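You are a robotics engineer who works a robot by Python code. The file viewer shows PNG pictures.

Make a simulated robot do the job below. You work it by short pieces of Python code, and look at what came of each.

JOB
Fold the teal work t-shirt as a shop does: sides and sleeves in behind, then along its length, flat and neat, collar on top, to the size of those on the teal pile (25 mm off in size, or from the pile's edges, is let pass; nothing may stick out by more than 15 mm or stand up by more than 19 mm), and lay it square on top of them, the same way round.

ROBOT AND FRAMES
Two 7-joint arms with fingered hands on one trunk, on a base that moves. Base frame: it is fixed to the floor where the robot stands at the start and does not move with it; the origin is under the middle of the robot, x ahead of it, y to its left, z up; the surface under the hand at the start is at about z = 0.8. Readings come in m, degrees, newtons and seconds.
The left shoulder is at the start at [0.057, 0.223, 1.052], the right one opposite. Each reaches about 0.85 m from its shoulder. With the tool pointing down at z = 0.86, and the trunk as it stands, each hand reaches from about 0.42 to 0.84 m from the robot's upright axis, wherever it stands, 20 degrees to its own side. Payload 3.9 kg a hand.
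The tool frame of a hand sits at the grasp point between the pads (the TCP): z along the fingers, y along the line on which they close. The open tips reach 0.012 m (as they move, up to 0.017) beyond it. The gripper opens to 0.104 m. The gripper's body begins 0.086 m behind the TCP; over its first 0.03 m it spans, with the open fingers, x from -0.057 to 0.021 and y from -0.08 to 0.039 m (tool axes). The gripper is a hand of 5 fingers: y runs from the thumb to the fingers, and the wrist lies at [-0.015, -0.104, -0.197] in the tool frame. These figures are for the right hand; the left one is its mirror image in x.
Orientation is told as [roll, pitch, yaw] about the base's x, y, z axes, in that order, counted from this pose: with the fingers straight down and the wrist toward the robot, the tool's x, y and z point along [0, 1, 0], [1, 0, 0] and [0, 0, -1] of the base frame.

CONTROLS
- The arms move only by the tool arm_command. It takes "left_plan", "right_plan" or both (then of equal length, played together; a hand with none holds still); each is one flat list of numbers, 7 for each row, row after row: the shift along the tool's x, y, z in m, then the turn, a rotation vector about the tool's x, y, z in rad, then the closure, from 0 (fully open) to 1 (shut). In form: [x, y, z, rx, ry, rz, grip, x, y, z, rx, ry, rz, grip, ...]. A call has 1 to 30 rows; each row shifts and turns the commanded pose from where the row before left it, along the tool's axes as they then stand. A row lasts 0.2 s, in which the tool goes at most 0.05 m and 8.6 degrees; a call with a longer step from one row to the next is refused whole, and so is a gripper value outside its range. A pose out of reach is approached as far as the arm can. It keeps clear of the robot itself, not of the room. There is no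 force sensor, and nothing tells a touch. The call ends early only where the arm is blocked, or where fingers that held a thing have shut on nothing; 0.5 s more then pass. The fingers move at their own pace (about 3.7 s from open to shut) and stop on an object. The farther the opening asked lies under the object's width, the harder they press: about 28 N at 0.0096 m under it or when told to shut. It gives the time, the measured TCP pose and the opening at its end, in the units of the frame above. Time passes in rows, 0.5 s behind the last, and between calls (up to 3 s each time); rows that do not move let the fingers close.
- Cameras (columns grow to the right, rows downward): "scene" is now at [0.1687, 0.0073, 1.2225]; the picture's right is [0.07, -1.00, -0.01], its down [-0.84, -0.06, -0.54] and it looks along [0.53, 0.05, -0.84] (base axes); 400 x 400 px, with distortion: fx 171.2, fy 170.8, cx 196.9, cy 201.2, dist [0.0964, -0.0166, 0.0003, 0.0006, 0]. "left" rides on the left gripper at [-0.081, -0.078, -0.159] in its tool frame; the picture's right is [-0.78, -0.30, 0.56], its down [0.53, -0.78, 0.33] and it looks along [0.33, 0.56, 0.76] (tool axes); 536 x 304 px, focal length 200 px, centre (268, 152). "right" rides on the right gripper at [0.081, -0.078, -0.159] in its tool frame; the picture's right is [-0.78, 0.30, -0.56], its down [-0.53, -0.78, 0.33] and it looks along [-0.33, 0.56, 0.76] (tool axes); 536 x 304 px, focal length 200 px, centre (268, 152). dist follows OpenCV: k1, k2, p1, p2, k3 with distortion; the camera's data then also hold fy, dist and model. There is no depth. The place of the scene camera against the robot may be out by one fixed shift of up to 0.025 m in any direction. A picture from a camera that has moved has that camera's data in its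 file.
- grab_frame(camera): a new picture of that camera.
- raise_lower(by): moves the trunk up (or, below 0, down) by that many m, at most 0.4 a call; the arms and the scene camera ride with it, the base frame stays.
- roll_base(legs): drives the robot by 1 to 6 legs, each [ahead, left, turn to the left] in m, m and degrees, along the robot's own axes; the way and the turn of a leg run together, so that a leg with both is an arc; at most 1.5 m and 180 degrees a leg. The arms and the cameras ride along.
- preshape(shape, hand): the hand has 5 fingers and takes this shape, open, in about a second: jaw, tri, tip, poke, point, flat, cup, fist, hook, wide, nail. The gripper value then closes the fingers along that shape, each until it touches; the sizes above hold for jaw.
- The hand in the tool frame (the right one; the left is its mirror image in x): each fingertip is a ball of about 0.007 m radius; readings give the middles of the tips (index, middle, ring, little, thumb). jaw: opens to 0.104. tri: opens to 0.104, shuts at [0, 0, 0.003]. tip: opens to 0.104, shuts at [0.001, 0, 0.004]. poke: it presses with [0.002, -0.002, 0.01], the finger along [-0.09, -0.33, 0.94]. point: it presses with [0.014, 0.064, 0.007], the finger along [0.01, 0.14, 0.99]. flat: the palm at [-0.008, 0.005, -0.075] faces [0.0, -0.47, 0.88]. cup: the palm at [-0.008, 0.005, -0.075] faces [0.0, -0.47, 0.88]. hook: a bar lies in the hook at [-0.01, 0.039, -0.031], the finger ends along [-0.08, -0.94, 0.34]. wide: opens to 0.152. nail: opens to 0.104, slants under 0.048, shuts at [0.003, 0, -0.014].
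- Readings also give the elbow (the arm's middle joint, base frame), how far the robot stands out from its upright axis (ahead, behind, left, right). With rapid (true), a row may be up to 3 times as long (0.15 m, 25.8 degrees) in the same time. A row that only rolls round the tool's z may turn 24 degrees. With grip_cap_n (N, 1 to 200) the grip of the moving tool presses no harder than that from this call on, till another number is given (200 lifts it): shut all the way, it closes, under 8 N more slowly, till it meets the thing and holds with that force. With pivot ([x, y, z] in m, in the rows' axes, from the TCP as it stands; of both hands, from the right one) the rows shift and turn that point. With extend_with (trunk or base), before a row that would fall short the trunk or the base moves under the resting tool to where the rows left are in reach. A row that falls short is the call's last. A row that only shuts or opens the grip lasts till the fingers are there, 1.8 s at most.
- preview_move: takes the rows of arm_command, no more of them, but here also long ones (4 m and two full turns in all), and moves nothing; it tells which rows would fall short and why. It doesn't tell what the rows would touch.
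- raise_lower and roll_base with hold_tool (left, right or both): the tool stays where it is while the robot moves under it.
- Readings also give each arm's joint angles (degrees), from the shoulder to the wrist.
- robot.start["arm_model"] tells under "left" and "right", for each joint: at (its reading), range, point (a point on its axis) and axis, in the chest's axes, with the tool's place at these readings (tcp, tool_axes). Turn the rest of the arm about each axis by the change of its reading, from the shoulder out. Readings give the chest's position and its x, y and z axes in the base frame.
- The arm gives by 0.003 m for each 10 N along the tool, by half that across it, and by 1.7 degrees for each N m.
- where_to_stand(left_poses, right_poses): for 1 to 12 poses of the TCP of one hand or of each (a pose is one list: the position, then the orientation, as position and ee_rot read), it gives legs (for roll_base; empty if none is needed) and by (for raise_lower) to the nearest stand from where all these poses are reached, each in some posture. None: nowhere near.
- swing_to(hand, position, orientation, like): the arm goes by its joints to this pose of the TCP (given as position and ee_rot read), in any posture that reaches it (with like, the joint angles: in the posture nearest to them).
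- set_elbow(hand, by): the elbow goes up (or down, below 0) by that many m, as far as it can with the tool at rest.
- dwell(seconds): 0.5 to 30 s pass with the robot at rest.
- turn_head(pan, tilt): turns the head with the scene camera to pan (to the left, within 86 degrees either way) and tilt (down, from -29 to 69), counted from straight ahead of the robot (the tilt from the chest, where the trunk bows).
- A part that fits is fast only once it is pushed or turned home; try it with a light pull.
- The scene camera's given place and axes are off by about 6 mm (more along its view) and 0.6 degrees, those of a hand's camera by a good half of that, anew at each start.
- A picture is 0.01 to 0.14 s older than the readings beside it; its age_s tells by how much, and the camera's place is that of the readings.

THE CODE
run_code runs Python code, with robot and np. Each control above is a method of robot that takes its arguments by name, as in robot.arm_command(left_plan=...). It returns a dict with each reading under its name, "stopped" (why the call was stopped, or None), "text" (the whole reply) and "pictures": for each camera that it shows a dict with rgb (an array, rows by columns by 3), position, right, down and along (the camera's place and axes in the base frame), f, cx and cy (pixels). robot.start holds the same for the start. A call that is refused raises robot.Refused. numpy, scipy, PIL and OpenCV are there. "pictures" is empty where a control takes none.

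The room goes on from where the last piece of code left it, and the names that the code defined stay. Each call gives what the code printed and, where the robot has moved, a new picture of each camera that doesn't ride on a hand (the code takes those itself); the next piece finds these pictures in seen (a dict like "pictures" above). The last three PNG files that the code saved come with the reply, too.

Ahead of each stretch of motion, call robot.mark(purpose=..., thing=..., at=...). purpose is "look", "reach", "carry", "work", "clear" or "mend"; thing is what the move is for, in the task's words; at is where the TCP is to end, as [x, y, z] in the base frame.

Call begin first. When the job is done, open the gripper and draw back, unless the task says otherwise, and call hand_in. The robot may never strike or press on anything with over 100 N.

Request:
begin()

```text
The code runs in /workdir/runs/start0.
time: 0.0
left_position: [0.5845, 0.1861, 1.078]
left_ee_rot: [0.0, 0.1, 0.0]
left_finger_gap: 0.1037
left_shape: jaw
left_fingertips: [[-0.0057, 0.0579, 0.003], [0.0111, 0.0586, 0.0042], [0.0277, 0.0598, 0.0004], [0.0421, 0.0572, -0.0198], [-0.0006, -0.0594, 0.0014]]
left_joint angles: [111.9, 37.3, -66.4, 89.2, 70.4, -97.3, 46.6]
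left_elbow: [0.321, 0.407, 1.119]
right_position: [0.4886, -0.1908, 1.0758]
right_ee_rot: [0.0, 0.1, 0.0]
right_finger_gap: 0.1037
right_shape: jaw
right_fingertips: [[0.0068, 0.0582, 0.0026], [-0.011, 0.0591, 0.0035], [-0.028, 0.0591, 0.0006], [-0.0427, 0.0571, -0.019], [-0.0001, -0.0586, 0.0028]]
right_joint angles: [122.2, 48.6, -75.1, 110.2, -97.4, 97.0, -120.1]
right_elbow: [0.269, -0.456, 1.146]
trunk travel left (down, up): [-0.176, 0.215]
robot x, y, heading: [-0.0012, -0.0022, -0.2]
stands out: [0.66, 0.42, 0.48, 0.53]
chest position: [0.0201, -0.0002, 1.0582]
chest axes: [[0.986, 0.0, -0.1667], [0.0, 1.0, 0.0002], [0.1667, -0.0002, 0.986]]
head pan, tilt: [4.3, 48.0]
at 0 s; pictures: scene
```

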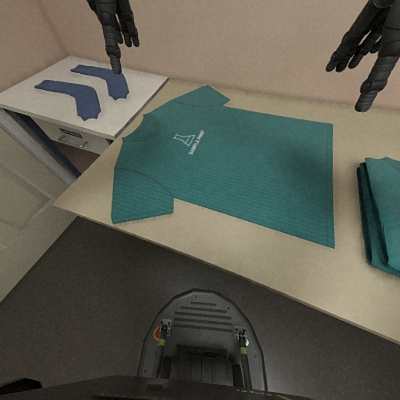

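```python
import numpy as np, cv2, json
from PIL import Image
s=robot.start
print(s.keys())
for k,v in s.items():
    if k not in('pictures','text'): print(k,v)
for k,v in s['pictures'].items():
    print(k,{a:b for a,b in v.items() if a!='rgb'})
P={}
for c in ['scene','left','right']:
    r=robot.grab_frame(camera=c)
    print(r.keys())
    P[c]=r['pictures'][c]
    print(c,{a:b for a,b in P[c].items() if a!='rgb'})
    im=Image.fromarray(P[c]['rgb']); im=im.resize((im.width*3 if c=='scene' else im.width*2,im.height*3 if c=='scene' else im.height*2),Image.LANCZOS); im.save(f'{c}.png')
```

```text
dict_keys(['stopped', 'text', 'time', 'left_position', 'left_ee_rot', 'left_finger_gap', 'left_shape', 'left_fingertips', 'left_joint angles', 'left_elbow', 'right_position', 'right_ee_rot', 'right_finger_gap', 'right_shape', 'right_fingertips', 'right_joint angles', 'right_elbow', 'trunk travel left (down, up)', 'robot x, y, heading', 'stands out', 'chest position', 'chest axes', 'head pan, tilt', 'pictures', 'arm_model'])
stopped None
time 0.0
left_position [0.5845, 0.1861, 1.078]
left_ee_rot [0.0, 0.1, 0.0]
left_finger_gap 0.1037
left_shape jaw
left_fingertips [[-0.0057, 0.0579, 0.003], [0.0111, 0.0586, 0.0042], [0.0277, 0.0598, 0.0004], [0.0421, 0.0572, -0.0198], [-0.0006, -0.0594, 0.0014]]
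left_joint angles [111.9, 37.3, -66.4, 89.2, 70.4, -97.3, 46.6]
left_elbow [0.321, 0.407, 1.119]
right_position [0.4886, -0.1908, 1.0758]
right_ee_rot [0.0, 0.1, 0.0]
right_finger_gap 0.1037
right_shape jaw
right_fingertips [[0.0068, 0.0582, 0.0026], [-0.011, 0.0591, 0.0035], [-0.028, 0.0591, 0.0006], [-0.0427, 0.0571, -0.019], [-0.0001, -0.0586, 0.0028]]
right_joint angles [122.2, 48.6, -75.1, 110.2, -97.4, 97.0, -120.1]
right_elbow [0.269, -0.456, 1.146]
trunk travel left (down, up) [-0.176, 0.215]
robot x, y, heading [-0.0012, -0.0022, -0.2]
stands out [0.66, 0.42, 0.48, 0.53]
chest position [0.0201, -0.0002, 1.0582]
chest axes [[0.986, 0.0, -0.1667], [0.0, 1.0, 0.0002], [0.1667, -0.0002, 0.986]]
head pan, tilt [4.3, 48.0]
arm_model {'left': {'at': [111.92, 37.28, -66.42, 89.19, 70.36, -97.33, 46.62], 'range': [[-66.0, 170.0], [-23.0, 147.0], [-147.0, 147.0], [2.0, 144.0], [-164.0, 164.0], [-115.0, 115.0], [-172.0, 172.0]], 'point': [[0.0376, 0.1537, 0.0003], [0.0376, 0.2232, 0.0003], [0.1101, 0.2828, 0.0296], [0.2865, 0.4071, 0.1097], [0.3374, 0.3497, 0.172], [0.4145, 0.2015, 0.2919], [0.4545, 0.2015, 0.2542]], 'axis': [[0.0, -1.0, 0.0002], [-0.3753, 0.0002, 0.9269], [-0.7375, -0.6057, -0.2985], [0.5686, -0.3185, -0.7585], [-0.3748, 0.7204, -0.5835], [-0.4985, -0.6873, -0.5283], [-0.7274, 0.0001, 0.6862]], 'slides': [False, False, False, False, False, False, False], 'tcp': [0.5506, 0.1865, 0.1151], 'tool_axes': [[-0.0003, 1.0, -0.0005], [0.9858, 0.0003, 0.168], [0.168, -0.0004, -0.9858]]}, 'right': {'at': [122.19, 48.57, -75.1, 110.18, -97.44, 97.0, -120.05], 'range': [[-66.0, 170.0], [-23.0, 147.0], [-147.0, 147.0], [2.0, 144.0], [-164.0, 164.0], [-115.0, 115.0], [-172.0, 172.0]], 'point': [[0.0376, -0.1534, 0.0004], [0.0376, -0.2229, 0.0004], [0.0925, -0.2966, 0.0352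], [0.2303, -0.4557, 0.1284], [0.2685, -0.3822, 0.1823], [0.3205, -0.2056, 0.2739], [0.3605, -0.2056, 0.2361]], 'axis': [[0.0, -1.0, 0.0002], [0.5346, -0.0002, -0.8451], [0.5592, -0.7497, 0.3539], [-0.6795, -0.17, 0.7137], [0.2528, 0.859, 0.4453], [-0.5949, 0.5009, -0.6286], [0.7265, 0.0005, -0.6872]], 'slides': [False, False, False, False, False, False, False], 'tcp': [0.4564, -0.1905, 0.0968], 'tool_axes': [[-0.0003, 1.0, 0.0005], [0.986, 0.0002, 0.1666], [0.1666, 0.0005, -0.986]]}}
scene {'position': array([0.1687, 0.0073, 1.2225]), 'right': array([ 0.0744, -0.9971, -0.0127]), 'down': array([-0.8424, -0.056 , -0.5359]), 'along': array([ 0.5336,  0.0506, -0.8442]), 'f': 171.2, 'cx': 196.9, 'cy': 201.2, 'fy': 170.8, 'dist': array([ 0.0964, -0.0166,  0.0003,  0.0006,  0.    ]), 'model': 'radial', 'age_s': 0.095}
right {'position': array([ 0.4109, -0.1094,  1.2345]), 'right': array([ 0.2971, -0.7783,  0.5531]), 'down': array([-0.7785, -0.5329, -0.3317]), 'along': array([ 0.5529, -0.3321, -0.7642]), 'f': 200.3, 'cx': 268.0, 'cy': 152.0, 'age_s': 0.099}
left {'position': array([0.5066, 0.1052, 1.2368]), 'right': array([-0.2977, -0.7744, -0.5583]), 'down': array([-0.777 ,  0.5363, -0.3296]), 'along': array([ 0.5547,  0.3357, -0.7614]), 'f': 200.3, 'cx': 268.0, 'cy': 152.0, 'age_s': 0.09}
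dict_keys(['stopped', 'text', 'taken', 'pictures'])
scene {'position': array([0.1687, 0.0073, 1.2225]), 'right': array([ 0.0744, -0.9971, -0.0127]), 'down': array([-0.8424, -0.056 , -0.5359]), 'along': array([ 0.5336,  0.0506, -0.8442]), 'f': 171.2, 'cx': 196.9, 'cy': 201.2, 'fy': 170.8, 'dist': array([ 0.0964, -0.0166,  0.0003,  0.0006,  0.    ]), 'model': 'radial', 'age_s': 0.095}
dict_keys(['stopped', 'text', 'taken', 'pictures'])
left {'position': array([0.5066, 0.1052, 1.2368]), 'right': array([-0.2977, -0.7744, -0.5583]), 'down': array([-0.777 ,  0.5363, -0.3296]), 'along': array([ 0.5547,  0.3357, -0.7614]), 'f': 200.3, 'cx': 268.0, 'cy': 152.0, 'age_s': 0.09}
dict_keys(['stopped', 'text', 'taken', 'pictures'])
right {'position': array([ 0.4109, -0.1094,  1.2345]), 'right': array([ 0.2971, -0.7783,  0.5531]), 'down': array([-0.7785, -0.5329, -0.3317]), 'along': array([ 0.5529, -0.3321, -0.7642]), 'f': 200.3, 'cx': 268.0, 'cy': 152.0, 'age_s': 0.099}
at 0 s; pictures: scene.png, left.png, right.png
```

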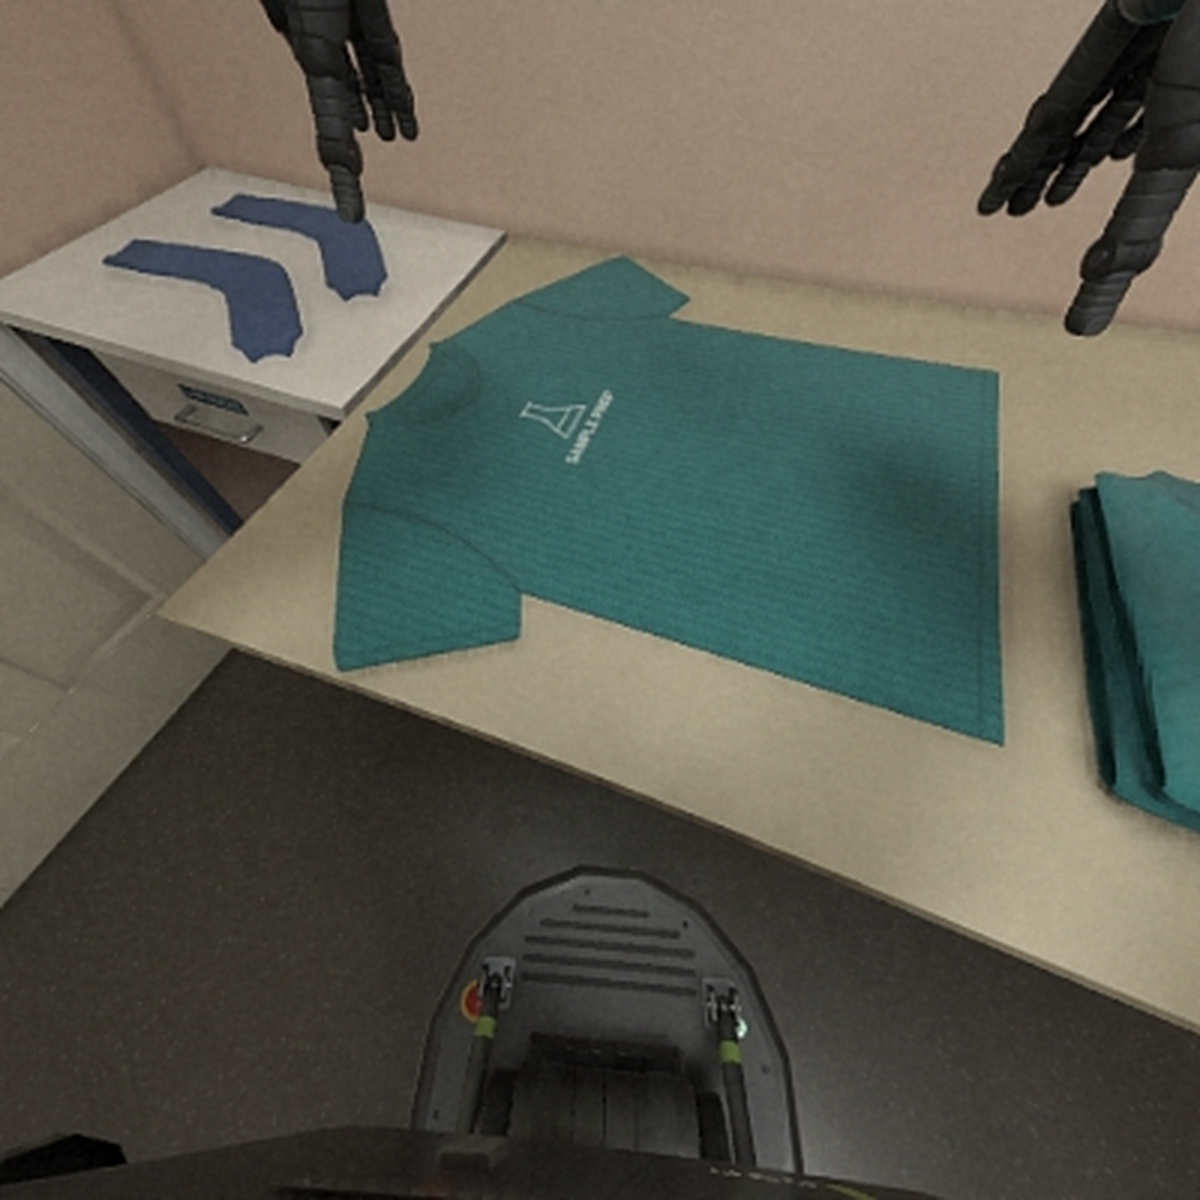

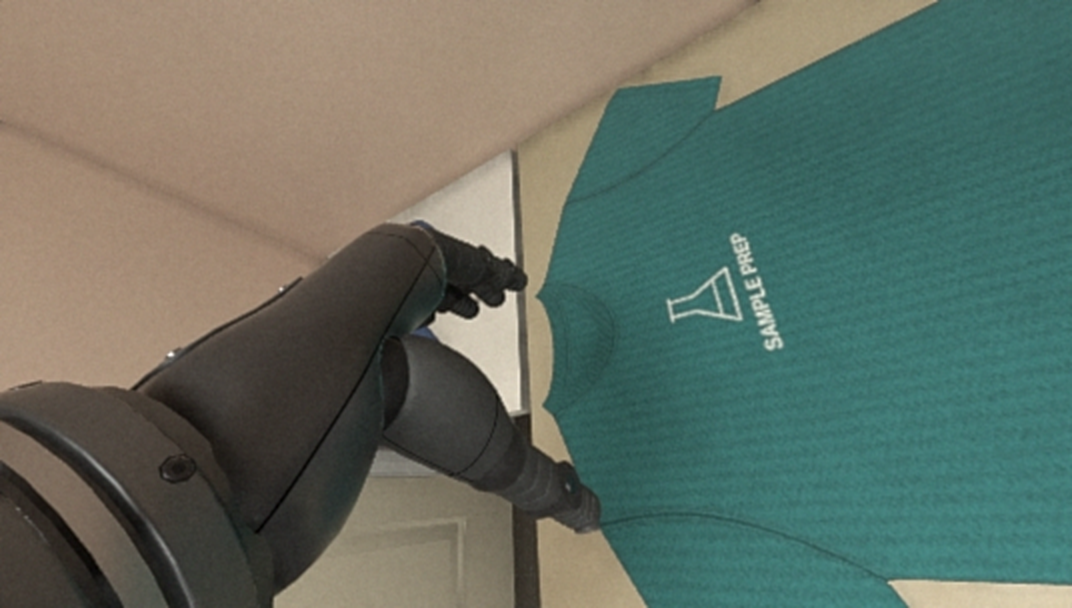

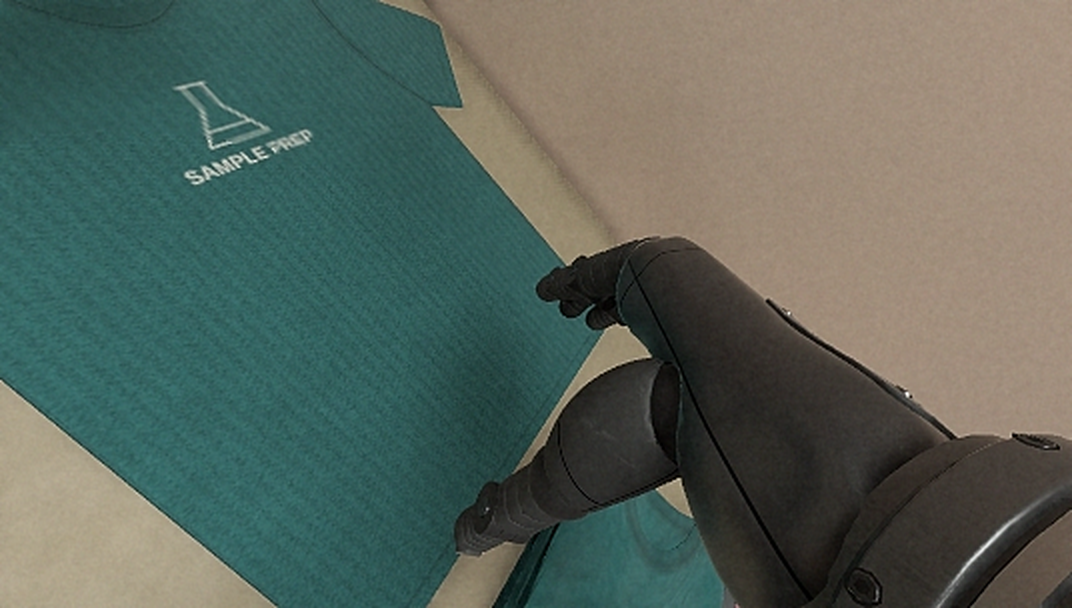

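```python
def ray(pic,u,v):
    f=pic['f']; fy=pic.get('fy',f)
    K=np.array([[f,0,pic['cx']],[0,fy,pic['cy']],[0,0,1.]])
    d=pic.get('dist',np.zeros(5))
    p=cv2.undistortPointsIter(np.array([[[u,v]]],float),K,np.array(d,float),None,None,(3,100,1e-9))[0,0]
    r=p[0]*pic['right']+p[1]*pic['down']+pic['along']
    return r/np.linalg.norm(r)
def bp(pic,u,v,z=0.8):
    r=ray(pic,u,v); o=pic['position']; return o+r*(z-o[2])/r[2]
def proj(pic,X):
    X=np.atleast_2d(X)-pic['position']
    c=np.stack([X@pic['right'],X@pic['down'],X@pic['along']],1)
    x=c[:,0]/c[:,2]; y=c[:,1]/c[:,2]
    k1,k2,p1,p2,k3=pic.get('dist',np.zeros(5))
    r2=x*x+y*y; g=1+k1*r2+k2*r2*r2+k3*r2**3
    xd=x*g+2*p1*x*y+p2*(r2+2*x*x); yd=y*g+p1*(r2+2*y*y)+2*p2*x*y
    return np.stack([pic['f']*xd+pic['cx'],pic.get('fy',pic['f'])*yd+pic['cy']],1),c[:,2]
def tri(obs):
    A=np.zeros((3,3));b=np.zeros(3)
    for pic,u,v in obs:
        r=ray(pic,u,v);M=np.eye(3)-np.outer(r,r);A+=M;b+=M@pic['position']
    X=np.linalg.solve(A,b)
    return X,[np.round(proj(p,X)[0][0]-[u,v],1) for p,u,v in obs]
def save(pic,name,sc=3,crop=None):
    im=Image.fromarray(pic['rgb'])
    if crop: im=im.crop(crop)
    im.resize((int(im.width*sc),int(im.height*sc)),Image.LANCZOS).save(name)
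P0=dict(P)
robot.mark(purpose="look",thing="teal pile",at=[0.4886,-0.1908,1.0758])
r=robot.turn_head(pan=-45,tilt=48)
print(r['text'])
P1=robot.grab_frame(camera='scene')['pictures']['scene']
save(P1,'scene.png')
```

```text
time: 1.6
left_position: [0.5847, 0.1859, 1.0778]
left_ee_rot: [0.0, 0.1, 0.0]
left_finger_gap: 0.1037
left_shape: jaw
left_fingertips: [[-0.0057, 0.0579, 0.003], [0.0111, 0.0586, 0.0042], [0.0277, 0.0598, 0.0004], [0.0421, 0.0572, -0.0198], [-0.0006, -0.0594, 0.0014]]
left_joint angles: [111.9, 37.2, -66.4, 89.1, 70.4, -97.4, 46.6]
left_elbow: [0.321, 0.407, 1.119]
right_position: [0.4887, -0.1911, 1.0756]
right_ee_rot: [0.1, 0.2, 0.0]
right_finger_gap: 0.1037
right_shape: jaw
right_fingertips: [[0.0068, 0.0582, 0.0026], [-0.011, 0.0591, 0.0035], [-0.028, 0.0591, 0.0006], [-0.0427, 0.0571, -0.019], [-0.0001, -0.0586, 0.0028]]
right_joint angles: [122.2, 48.6, -75.1, 110.1, -97.4, 97.0, -120.1]
right_elbow: [0.269, -0.456, 1.146]
trunk travel left (down, up): [-0.176, 0.215]
robot x, y, heading: [-0.0012, -0.0022, -0.2]
stands out: [0.66, 0.42, 0.48, 0.53]
chest position: [0.0201, -0.0002, 1.0582]
chest axes: [[0.986, 0.0, -0.1667], [0.0, 1.0, 0.0002], [0.1667, -0.0002, 0.986]]
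head pan, tilt: [-45.0, 48.0]
at 2 s; pictures: scene, scene.png
```

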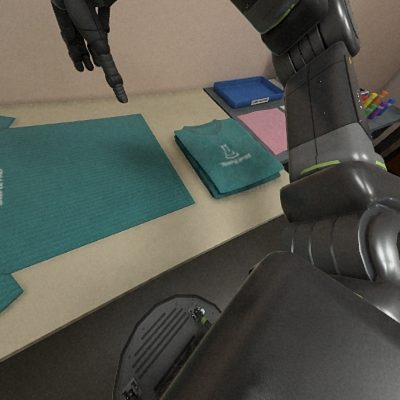

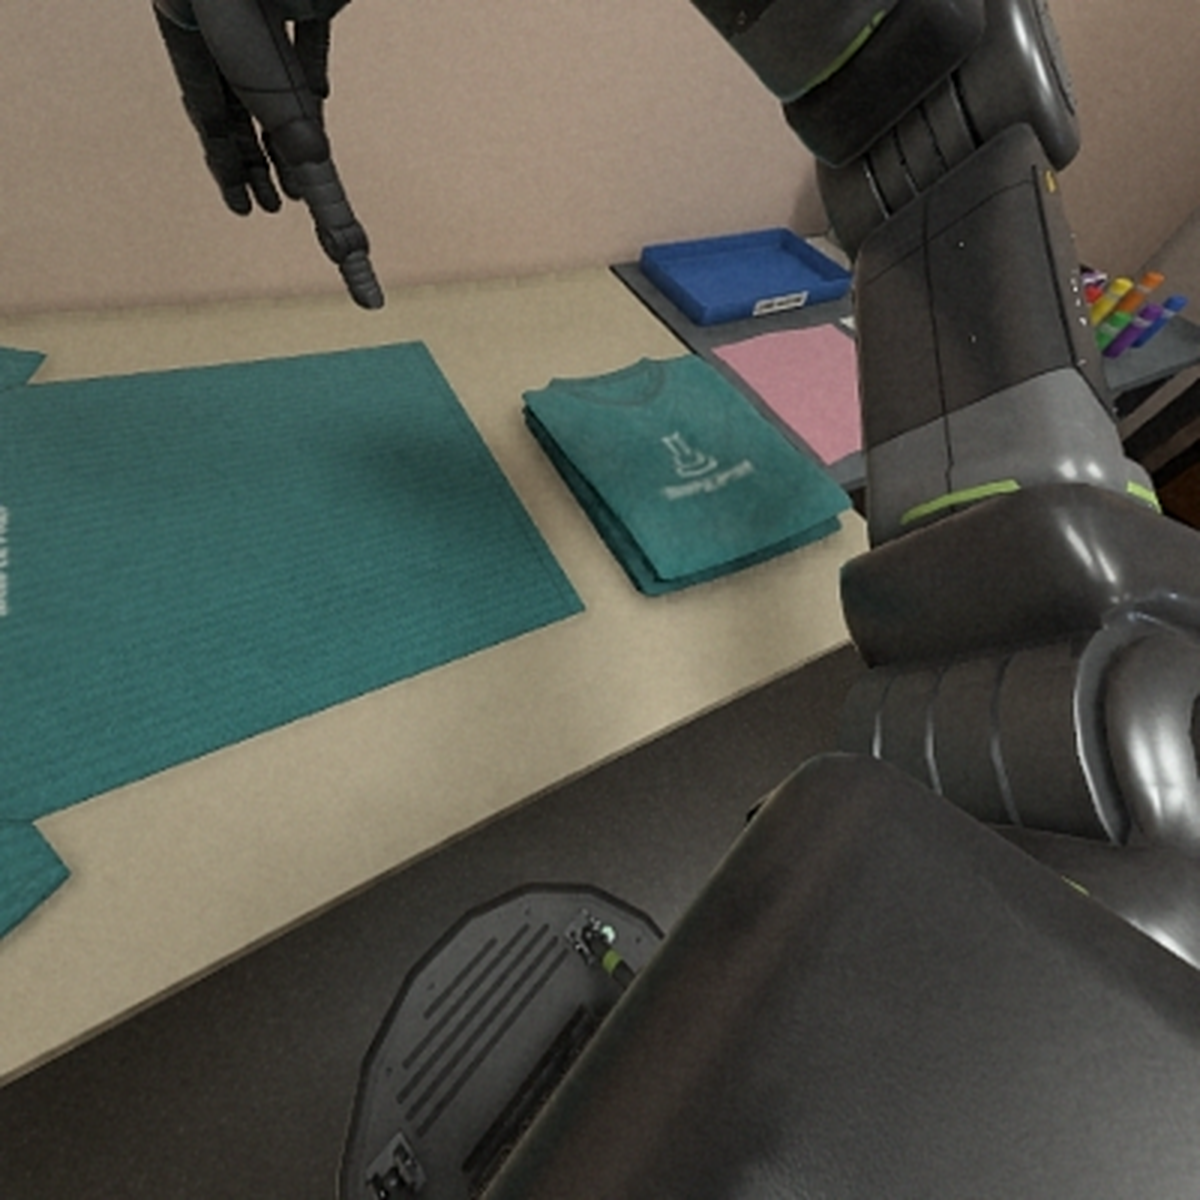

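```python
S,L,R=P0['scene'],P0['left'],P0['right']
def s3(u,v): return ((u+.5)/3-.5,(v+.5)/3-.5)
def s2(u,v): return ((u+.5)/2-.5,(v+.5)/2-.5)
pts={'far sleeve low':[(S,*s3(690,298)),(L,*s2(721,76)),(R,*s2(462,107))],
'far armpit':[(S,*s3(672,319)),(L,*s2(716,110)),(R,*s2(433,105))],
'far sleeve top':[(S,*s3(624,256)),(L,*s2(616,89)),(R,*s2(441,25))],
'near armpit':[(S,*s3(522,594)),(L,*s2(889,580))],
'neck far':[(S,*s3(431,344)),(L,*s2(536,296))],
'neck near':[(S,*s3(366,414)),(L,*s2(543,405))],
'flask':[(S,*s3(568,438)),(L,*s2(741,320)),(R,*s2(210,149))],
}
for k,o in pts.items():
    X,e=tri(o);print(k,X.round(4),e)
    if len(o)==3: print('   LR',tri(o[1:])[0].round(4))
def topview(pic,x0,x1,y0,y1,z=0.8,res=0.001,grid=0.1,T=None):
    xs=np.arange(x1,x0,-res); ys=np.arange(y1,y0,-res)
    Y,X=np.meshgrid(ys,xs)
    W=np.stack([X.ravel(),Y.ravel(),np.full(X.size,z)],1)
    if T is not None: W=T(W)
    uv,d=proj(pic,W)
    c=(W-pic['position']); rr=np.hypot(c@pic['right'],c@pic['down'])/np.maximum(d,1e-6)
    uv[(d<=0.01)|(rr>1.9)]=-10
    im=cv2.remap(pic['rgb'],uv[:,0].reshape(X.shape).astype('f'),uv[:,1].reshape(X.shape).astype('f'),cv2.INTER_CUBIC)
    im=np.ascontiguousarray(im)
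    if grid:
        ov=im.copy()
        for x in np.arange(np.ceil(x0/grid)*grid,x1,grid):
            r=int(round((x1-x)/res)); cv2.line(ov,(0,r),(im.shape[1],r),(255,255,0),1); cv2.putText(im,f'{x:.2f}',(2,r-2),0,0.4,(255,255,255),1)
        for y in np.arange(np.ceil(y0/grid)*grid,y1,grid):
            r=int(round((y1-y)/res)); cv2.line(ov,(r,0),(r,im.shape[0]),(255,255,0),1); cv2.putText(im,f'{y:.2f}',(r+2,12),0,0.4,(255,255,255),1)
        im=cv2.addWeighted(im,0.75,ov,0.25,0)
    return im
Image.fromarray(topview(S,0.0,1.2,-0.8,0.8,res=0.00125)).save('t0.png')
Image.fromarray(topview(P1,0.0,1.2,-1.0,0.6,res=0.00125)).save('t1.png')
```

```text
far sleeve low [ 0.9402 -0.0642  0.8179] [array([-1.2,  1.3]), array([ 1.8, -1.2]), array([ 0.9, -1.4])]
   LR [ 0.9516 -0.0637  0.8051]
far armpit [ 0.905  -0.0359  0.812 ] [array([-2.1,  0.5]), array([ 2.1, -1.6]), array([1.3, 0.4])]
   LR [ 0.9097 -0.0319  0.8065]
far sleeve top [1.0676 0.0347 0.8115] [array([-1.1,  0.9]), array([ 1.2, -1.5]), array([ 0.4, -0.7])]
   LR [1.0821 0.0381 0.7993]
near armpit [0.4379 0.1063 0.8069] [array([-2. ,  0.3]), array([ 3.3, -2.4])]
neck far [0.8282 0.2833 0.8132] [array([-1.2, -0.1]), array([ 1.2, -1. ])]
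neck near [0.684  0.3291 0.8113] [array([-1.2, -0.2]), array([ 1.3, -0.9])]
flask [0.6515 0.0844 0.8167] [array([-2.3,  0.3]), array([ 3.5, -0.2]), array([ 3. , -0.7])]
   LR [0.6552 0.0905 0.8068]
at 2 s; pictures: t0.png, t1.png
```

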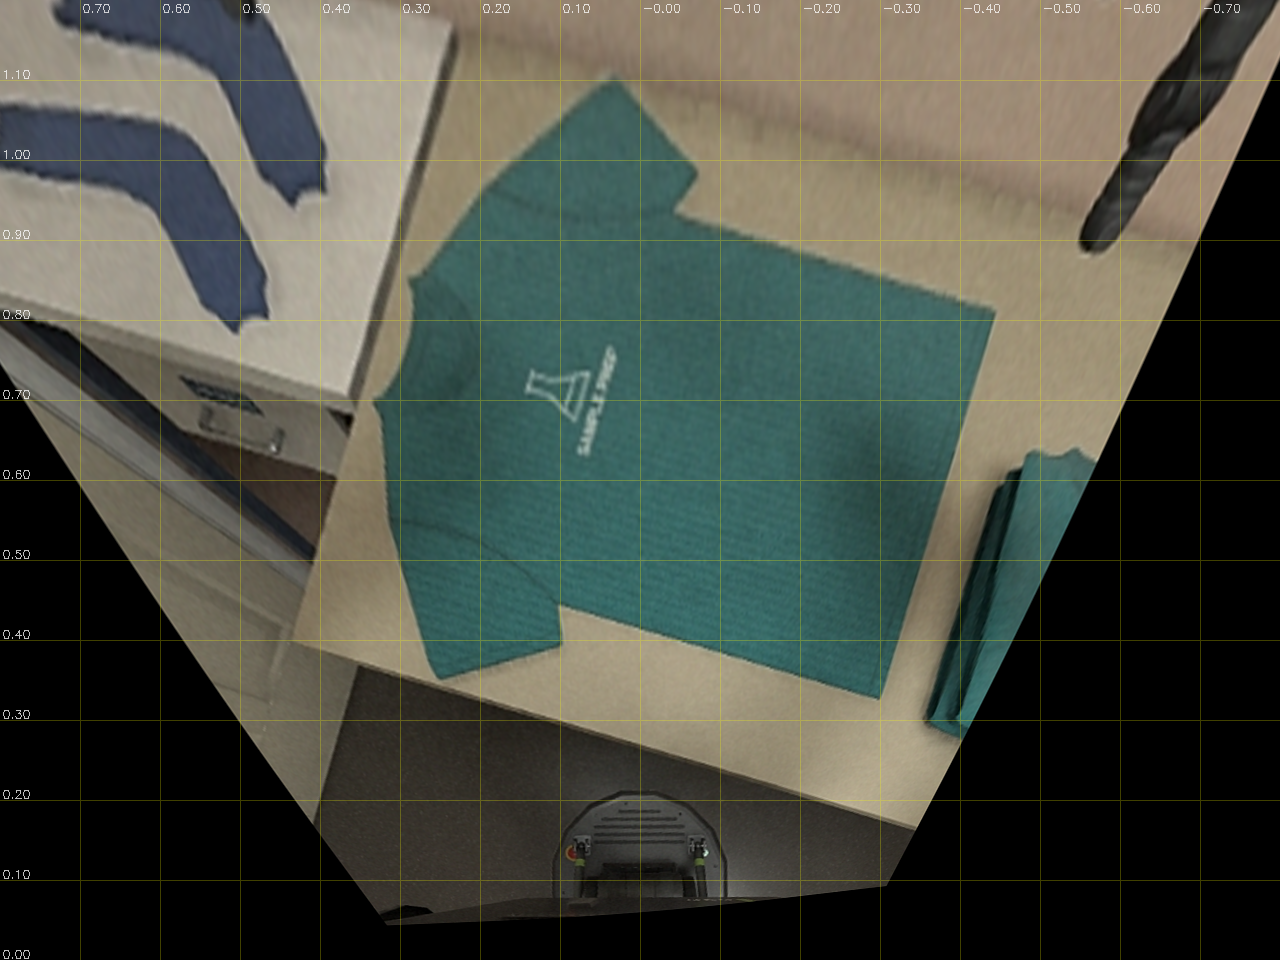

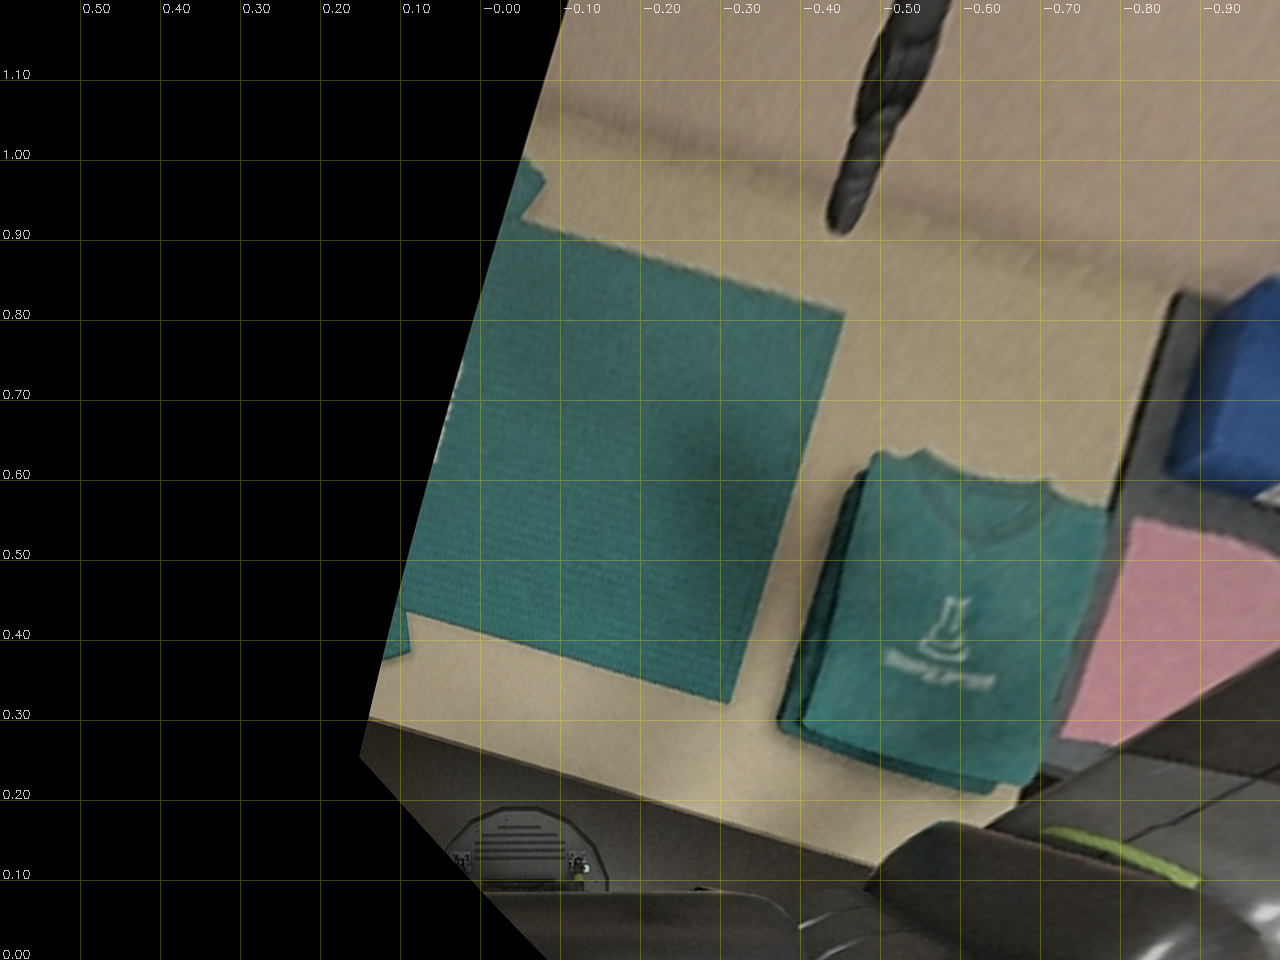

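```python
def enh(im,lo=1,hi=99):
    a=im.astype(float); l,h=np.percentile(a,[lo,hi]); return np.clip((a-l)/(h-l)*255,0,255).astype('uint8')
def avg(cam,n=8):
    ps=[robot.grab_frame(camera=cam)['pictures'][cam] for i in range(n)]
    p=dict(ps[-1]); p['rgb']=np.mean([q['rgb'] for q in ps],0).round().astype('uint8'); return p
La,Ra,S1=avg('left'),avg('right'),avg('scene')
save(La,'a.png',7,(250,100,400,230))
save(Ra,'b.png',8,(240,220,390,304))
save(S1,'c.png',8,(160,100,300,215))
```

```text
at 2 s; pictures: a.png, b.png, c.png
```

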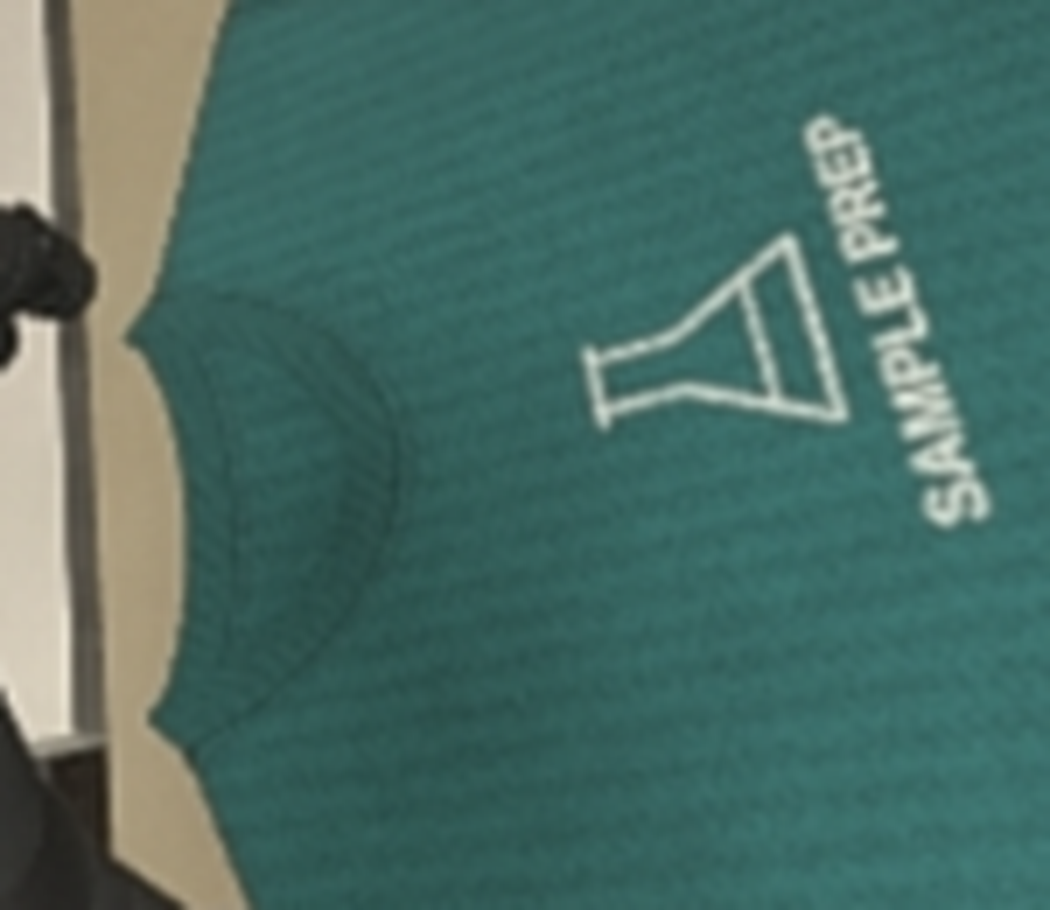

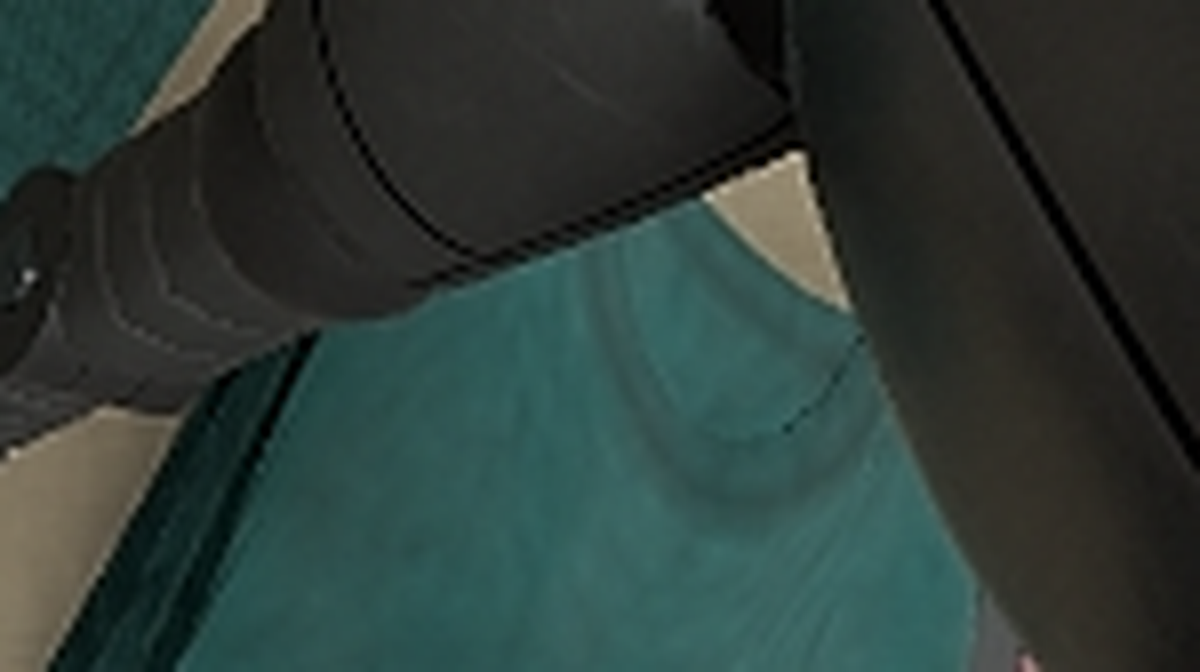

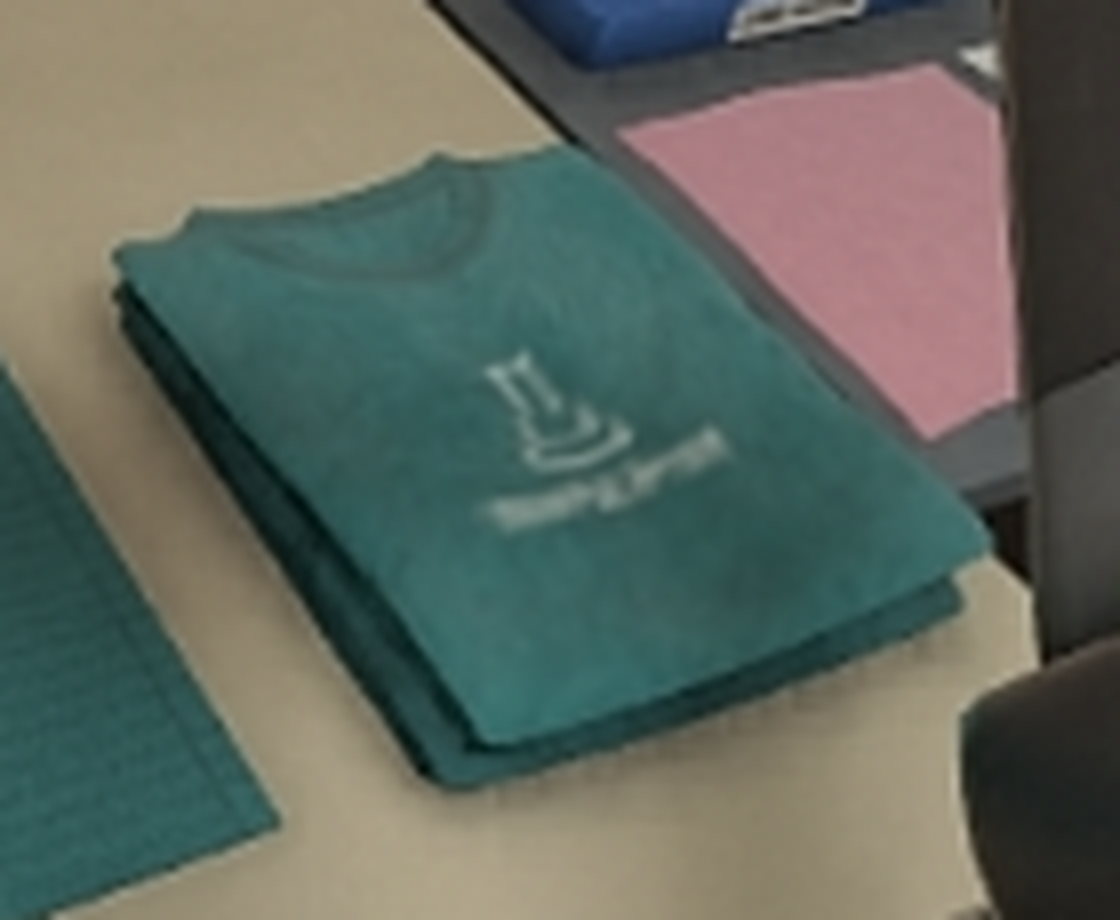

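```python
from scipy.spatial.transform import Rotation as Rot
from scipy.optimize import least_squares
from scipy.spatial import cKDTree
R0=np.array([[0,1,0],[1,0,0],[0,0,-1.]]).T
def Rtool(rpy): return Rot.from_euler('xyz',rpy,degrees=True).as_matrix()@R0
def tips(st,h):
    return np.array(st[h+'_position'])+np.array(st[h+'_fingertips'])@Rtool(st[h+'_ee_rot']).T
st0=robot.start; st=r
def overlay(pic,X,sc=4,rad=0.007,crop=None):
    im=cv2.resize(pic['rgb'],None,fx=sc,fy=sc,interpolation=cv2.INTER_CUBIC)
    im=(255*(im/255.)**0.6).astype('uint8')
    uv,d=proj(pic,X)
    for (u,v),dd in zip(uv,d):
        if dd>0.02: cv2.circle(im,(int((u+.5)*sc),int((v+.5)*sc)),int(rad/dd*pic['f']*sc),(255,0,0),1)
    if crop: im=im[crop[1]*sc:crop[3]*sc,crop[0]*sc:crop[2]*sc]
    return im
X=np.vstack([tips(st0,'left'),tips(st0,'right')])
a=overlay(S,X,4,crop=(70,0,400,130)); b=overlay(S1,X,4,crop=(0,0,330,130))
Image.fromarray(np.vstack([a,b])).save('a.png')
Image.fromarray(np.hstack([overlay(La,tips(st,'left'),4,crop=(180,100,340,290)),overlay(Ra,tips(st,'right'),4,crop=(200,100,360,290))])).save('b.png')
```

```text
at 2 s; pictures: a.png, b.png
```

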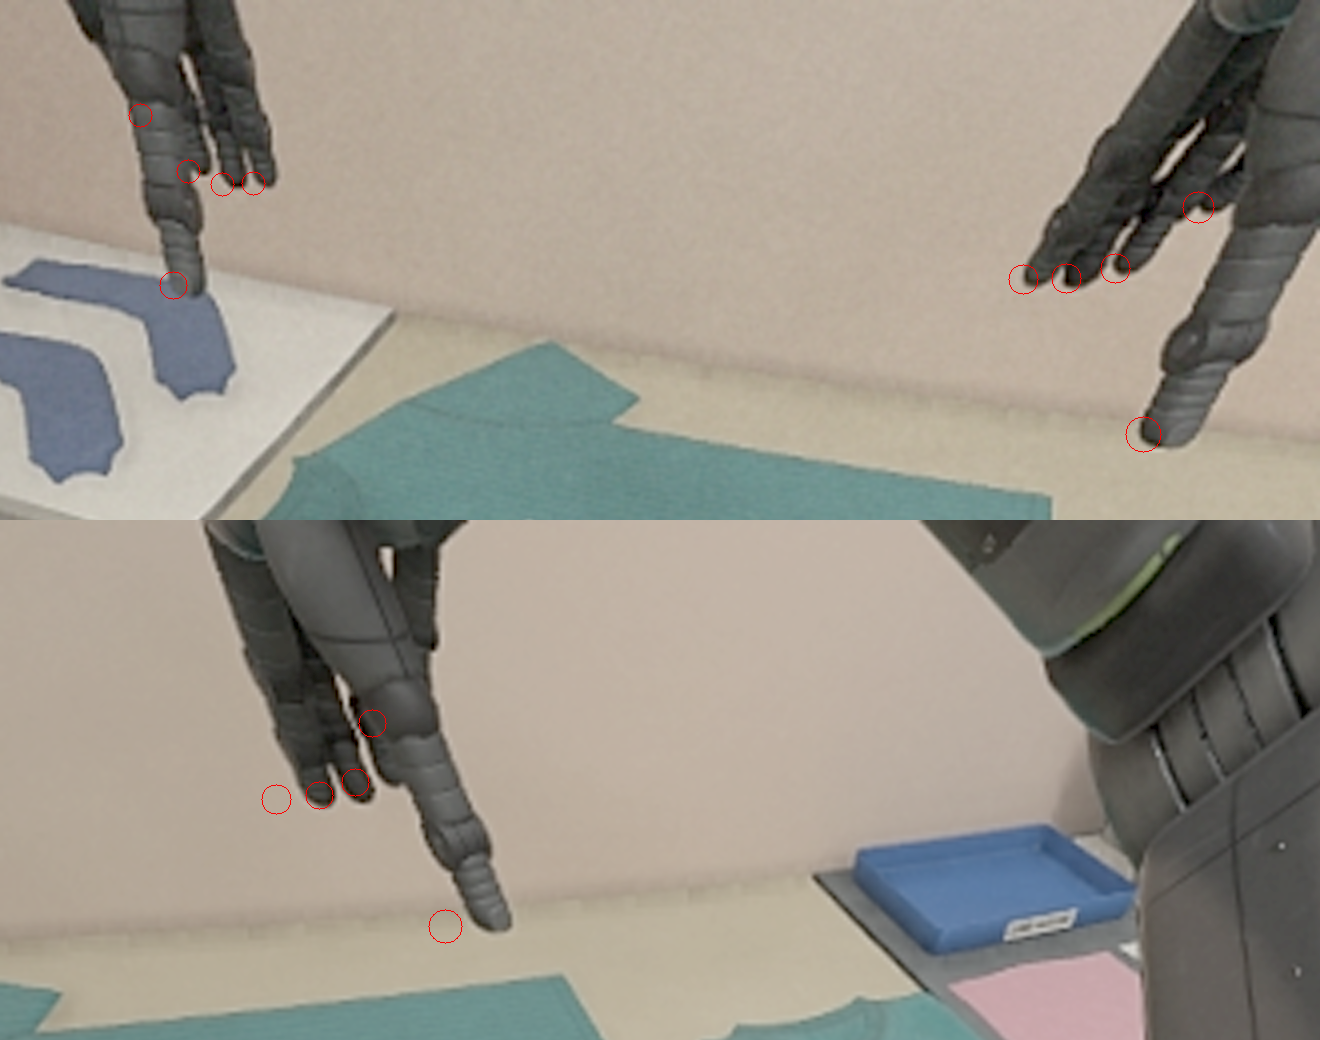

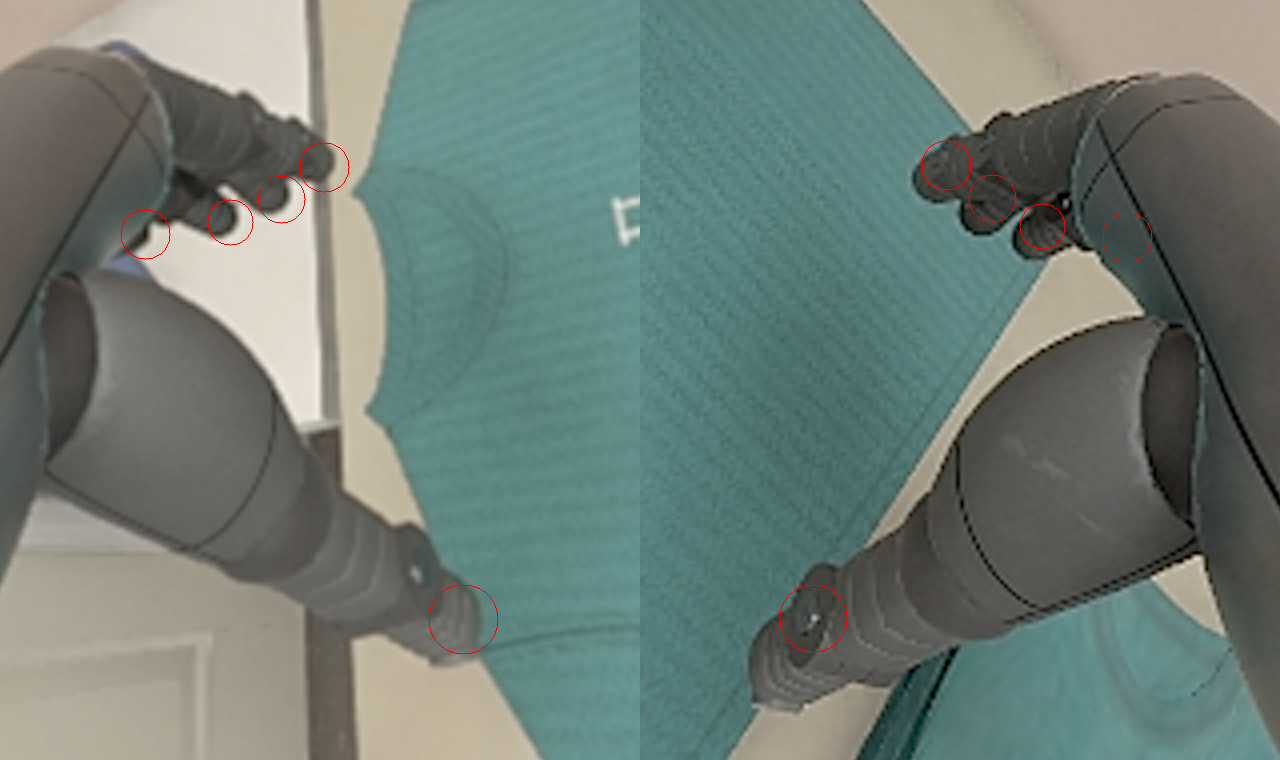

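```python
from scipy import ndimage as ndi
def teal(pic):
    a=pic['rgb'].astype(float); return (a[...,1]-a[...,0])
def contour(pic,seed,sc=4):
    # luminance-of-red based edge, restricted to teal/table borders
    a=pic['rgb'].astype('f'); t=cv2.GaussianBlur(a[...,1]-a[...,0],(0,0),0.7)
    Rr=a[...,0]
    m=(t>14).astype('uint8'); lab,n=ndi.label(ndi.binary_fill_holes(m)); m=lab==lab[seed[1],seed[0]]
    cs,_=cv2.findContours(m.astype('uint8'),cv2.RETR_EXTERNAL,cv2.CHAIN_APPROX_NONE); c=max(cs,key=len)[:,0].astype(float)
    sm=cv2.GaussianBlur(m.astype('f'),(0,0),1.5); gy,gx=np.gradient(sm)
    Y=a@np.array([.5,.4,.1],'f')
    out=[]
    for u,v in c:
        if u<5 or v<5 or u>m.shape[1]-6 or v>m.shape[0]-6: continue
        n=-np.array([gx[int(v),int(u)],gy[int(v),int(u)]]); n/=np.linalg.norm(n)+1e-9
        ts=np.linspace(-3,4,29); pr=ndi.map_coordinates(Y,[v+ts*n[1],u+ts*n[0]],order=1)
        lo,hi=pr[:3].mean(),pr[-3:].mean()
        if hi-lo<35: continue
        i=np.argmax(pr>(lo+hi)/2)
        if i==0: continue
        tt=ts[i-1]+0.25*((lo+hi)/2-pr[i-1])/(pr[i]-pr[i-1]); out.append([u+tt*n[0],v+tt*n[1]])
    return np.array(out)
def rays(pic,uv):
    f=pic['f']; fy=pic.get('fy',f)
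    K=np.array([[f,0,pic['cx']],[0,fy,pic['cy']],[0,0,1.]])
    p=cv2.undistortPointsIter(np.array(uv,float).reshape(-1,1,2),K,np.array(pic.get('dist',np.zeros(5)),float),None,None,(3,100,1e-9))[:,0]
    return p[:,:1]*pic['right']+p[:,1:]*pic['down']+pic['along']
def bps(pic,uv,z):
    r=rays(pic,uv); o=pic['position']; return o+r*((z-o[2])/r[:,2])[:,None]
def corr(pic,p,shift=np.zeros(3)):
    q=dict(pic); M=np.stack([pic['right'],pic['down'],pic['along']],1)
    q['position']=pic['position']+M@p[:3]+shift
    M2=M@Rot.from_rotvec(p[3:6]).as_matrix(); q['right'],q['down'],q['along']=M2.T
    return q
pics={'S':S,'S1':S1,'L':La,'R':Ra}
C={'S':contour(S,(250,170)),'S1':contour(S1,(80,180)),'L':contour(La,(450,150)),'R':contour(Ra,(150,150))}
def o4(u,v,cx,cy): return ((u+.5)/4-.5+cx,(v+.5)/4-.5+cy)
TL,TR=tips(st0,'left'),tips(st0,'right'); TL1,TR1=tips(st,'left'),tips(st,'right')
tobs=[('L',TL1[0],o4(316,163,180,100)),('L',TL1[1],o4(273,196,180,100)),('L',TL1[2],o4(220,218,180,100)),('L',TL1[4],o4(452,628,180,100)),
('R',TR1[0],o4(936-640,178,200,100)),('R',TR1[1],o4(982-640,213,200,100)),('R',TR1[2],o4(1036-640,237,200,100)),('R',TR1[4],o4(783-640,672,200,100)),
('S',TL[0],o4(262,173,70,0)),('S',TL[1],o4(232,174,70,0)),('S',TL[2],o4(198,163,70,0)),('S',TL[4],o4(188,279,70,0)),
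('S',TR[0],o4(1040,270,70,0)),('S',TR[1],o4(1078,274,70,0)),('S',TR[2],o4(1130,258,70,0)),('S',TR[4],o4(1168,425,70,0)),
('S1',TR1[0],o4(320,790-520,0,0)),('S1',TR1[1],o4(358,786-520,0,0)),('S1',TR1[4],o4(490,910-520,0,0))]
def cams(x): return {'S':corr(S,x[0:6],x[18:21]),'S1':corr(S1,x[0:6],x[18:21]),'L':corr(La,x[6:12]),'R':corr(Ra,x[12:18])}
x=np.zeros(22); x[21]=0.803
sig=np.array([.004,.004,.008,.008,.008,.008]+[.003,.003,.006,.005,.005,.005]*2+[.015]*3+[.02])
x0=x.copy()
for it in range(6):
    cm=cams(x); W={k:bps(cm[k],C[k],x[21])[:,:2] for k in C}
    pairs=[]
    for a_,b_ in [('S1','S'),('L','S'),('R','S'),('L','R'),('R','S1')]:
        t=cKDTree(W[b_]); d,i=t.query(W[a_],k=7)
        ok=(d[:,0]<(0.03 if it<2 else 0.006))&(d[:,6]<0.04)
        nb=W[b_][i[ok]]; cen=nb.mean(1); dd=nb-cen[:,None]; w,vv=np.linalg.eigh(np.einsum('nki,nkj->nij',dd,dd))
        good=(w[:,0]<0.03*w[:,1])&(np.abs(((W[a_][ok]-cen)*vv[:,:,1]).sum(1))<0.006)
        pairs.append((a_,b_,np.where(ok)[0][good],i[ok][good],vv[good,:,0]))
    def res(x):
        cm=cams(x); W={k:bps(cm[k],C[k],x[21])[:,:2] for k in C}
        o=[((W[a_][ia]-W[b_][ib].mean(1))*n).sum(1)/0.003 for a_,b_,ia,ib,n in pairs]
        o+=[(proj(cm[k],X)[0][0]-uv)/(1.0 if k[0]=='S' else 2.0) for k,X,uv in tobs]
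        o.append((x-x0)/sig); return np.concatenate(o)
    sol=least_squares(res,x,loss='soft_l1',x_scale=sig); x=sol.x
print(np.round(x[:18].reshape(3,6),4),x[18:]); print([len(p[2]) for p in pairs]); rr=res(x); n=sum(len(p[2]) for p in pairs); print(rr[:n].std()*0.003, rr[n:-22].reshape(-1,2).round(1).tolist())
print(np.sqrt(np.diag(np.linalg.inv(sol.jac.T@sol.jac))).round(4))
CAL=x.copy()
```

```text
[[-0.0043  0.0032 -0.0135 -0.0101  0.0038  0.0032]
 [ 0.0012  0.0003  0.0015  0.001   0.0048 -0.0044]
 [ 0.003  -0.0026  0.0068  0.0024  0.0041 -0.0071]] [ 0.01044891  0.00584666 -0.00817983  0.804967  ]
[416, 423, 337, 182, 307]
0.0005210078752920701 [[-0.1, 0.4], [-0.1, 0.3], [0.1, 0.5], [-0.0, -0.6], [-0.4, -0.4], [-0.2, -0.5], [-0.5, 0.1], [0.4, -2.5], [0.3, 0.2], [0.1, 0.2], [0.1, -0.3], [-0.2, -0.2], [0.6, 0.1], [2.0, -1.0], [1.4, 0.5], [-0.1, 0.8], [-0.9, 0.1], [-0.1, 0.0], [-0.2, 1.2]]
[0.0005 0.0051 0.0057 0.0009 0.0021 0.0024 0.0011 0.0013 0.0015 0.0029
 0.0027 0.0023 0.0012 0.0012 0.0013 0.003  0.0025 0.0023 0.0018 0.0019
 0.0075 0.0018]
at 2 s; pictures: none, as the robot has not moved
```

```python
HEAD=[st['robot x, y, heading'][2]]
def cal(pic,cam,heading=None):
    if cam=='scene':
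        h=HEAD[0] if heading is None else heading
        return corr(pic,CAL[0:6],Rot.from_euler('z',h+0.2,degrees=True).apply(CAL[18:21]))
    return corr(pic,CAL[6:12] if cam=='left' else CAL[12:18])
cm=cams(CAL); W={k:bps(cm[k],C[k],CAL[21])[:,:2] for k in C}
A=np.vstack(list(W.values()))
def Rz2(t): t=np.radians(t); return np.array([[np.cos(t),-np.sin(t)],[np.sin(t),np.cos(t)]])
TH=-16.3
for i in range(2):
    Q=A@Rz2(TH)
    near=Q[(abs(Q[:,0]-0.40)<0.03)&(Q[:,1]>-0.17)&(Q[:,1]<0.2)]; far=Q[(abs(Q[:,0]-0.895)<0.03)&(Q[:,1]>-0.17)&(Q[:,1]<0.2)]; hem=Q[(abs(Q[:,1]+0.19)<0.025)&(Q[:,0]>0.43)&(Q[:,0]<0.86)]
    pn,pf,ph=np.polyfit(near[:,1],near[:,0],1),np.polyfit(far[:,1],far[:,0],1),np.polyfit(hem[:,0],hem[:,1],1)
    print(TH,pn,pf,ph)
    if i==0: TH=round(TH-np.degrees((pn[0]+pf[0])/2),2)
def t2w(p):
    p=np.array(p,float); q=p.copy(); q[...,:2]=p[...,:2]@Rz2(TH).T; return q
def w2t(p):
    p=np.array(p,float); q=p.copy(); q[...,:2]=p[...,:2]@Rz2(TH); return q
def tv(pic,a0,a1,b0,b1,z=0.805,res=0.001,grid=0.05): return topview(pic,a0,a1,b0,b1,z=z,res=res,grid=grid,T=t2w)
Image.fromarray(tv(cm['S'],0.2,1.1,-0.4,0.65,res=0.0008)).save('a.png')
Image.fromarray(tv(cm['S1'],0.2,0.9,-0.7,0.0,z=0.80,res=0.0007)).save('b.png')
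Image.fromarray(tv(cm['L'],0.35,1.1,0.0,0.65,res=0.0007)).save('c.png')
for nm,o in {'pile neck L':[(cm['S1'],160+(195+.5)/8-.5,100+(210+.5)/8-.5)]}.items(): pass
```

```text
-16.3 [0.00707205 0.38739523] [0.00731561 0.8823947 ] [-0.00689756 -0.18504517]
-16.71 [-1.14906708e-04  3.87390442e-01] [-7.05105697e-05  8.82378512e-01] [ 0.00025837 -0.18504075]
at 2 s; pictures: a.png, b.png, c.png
```

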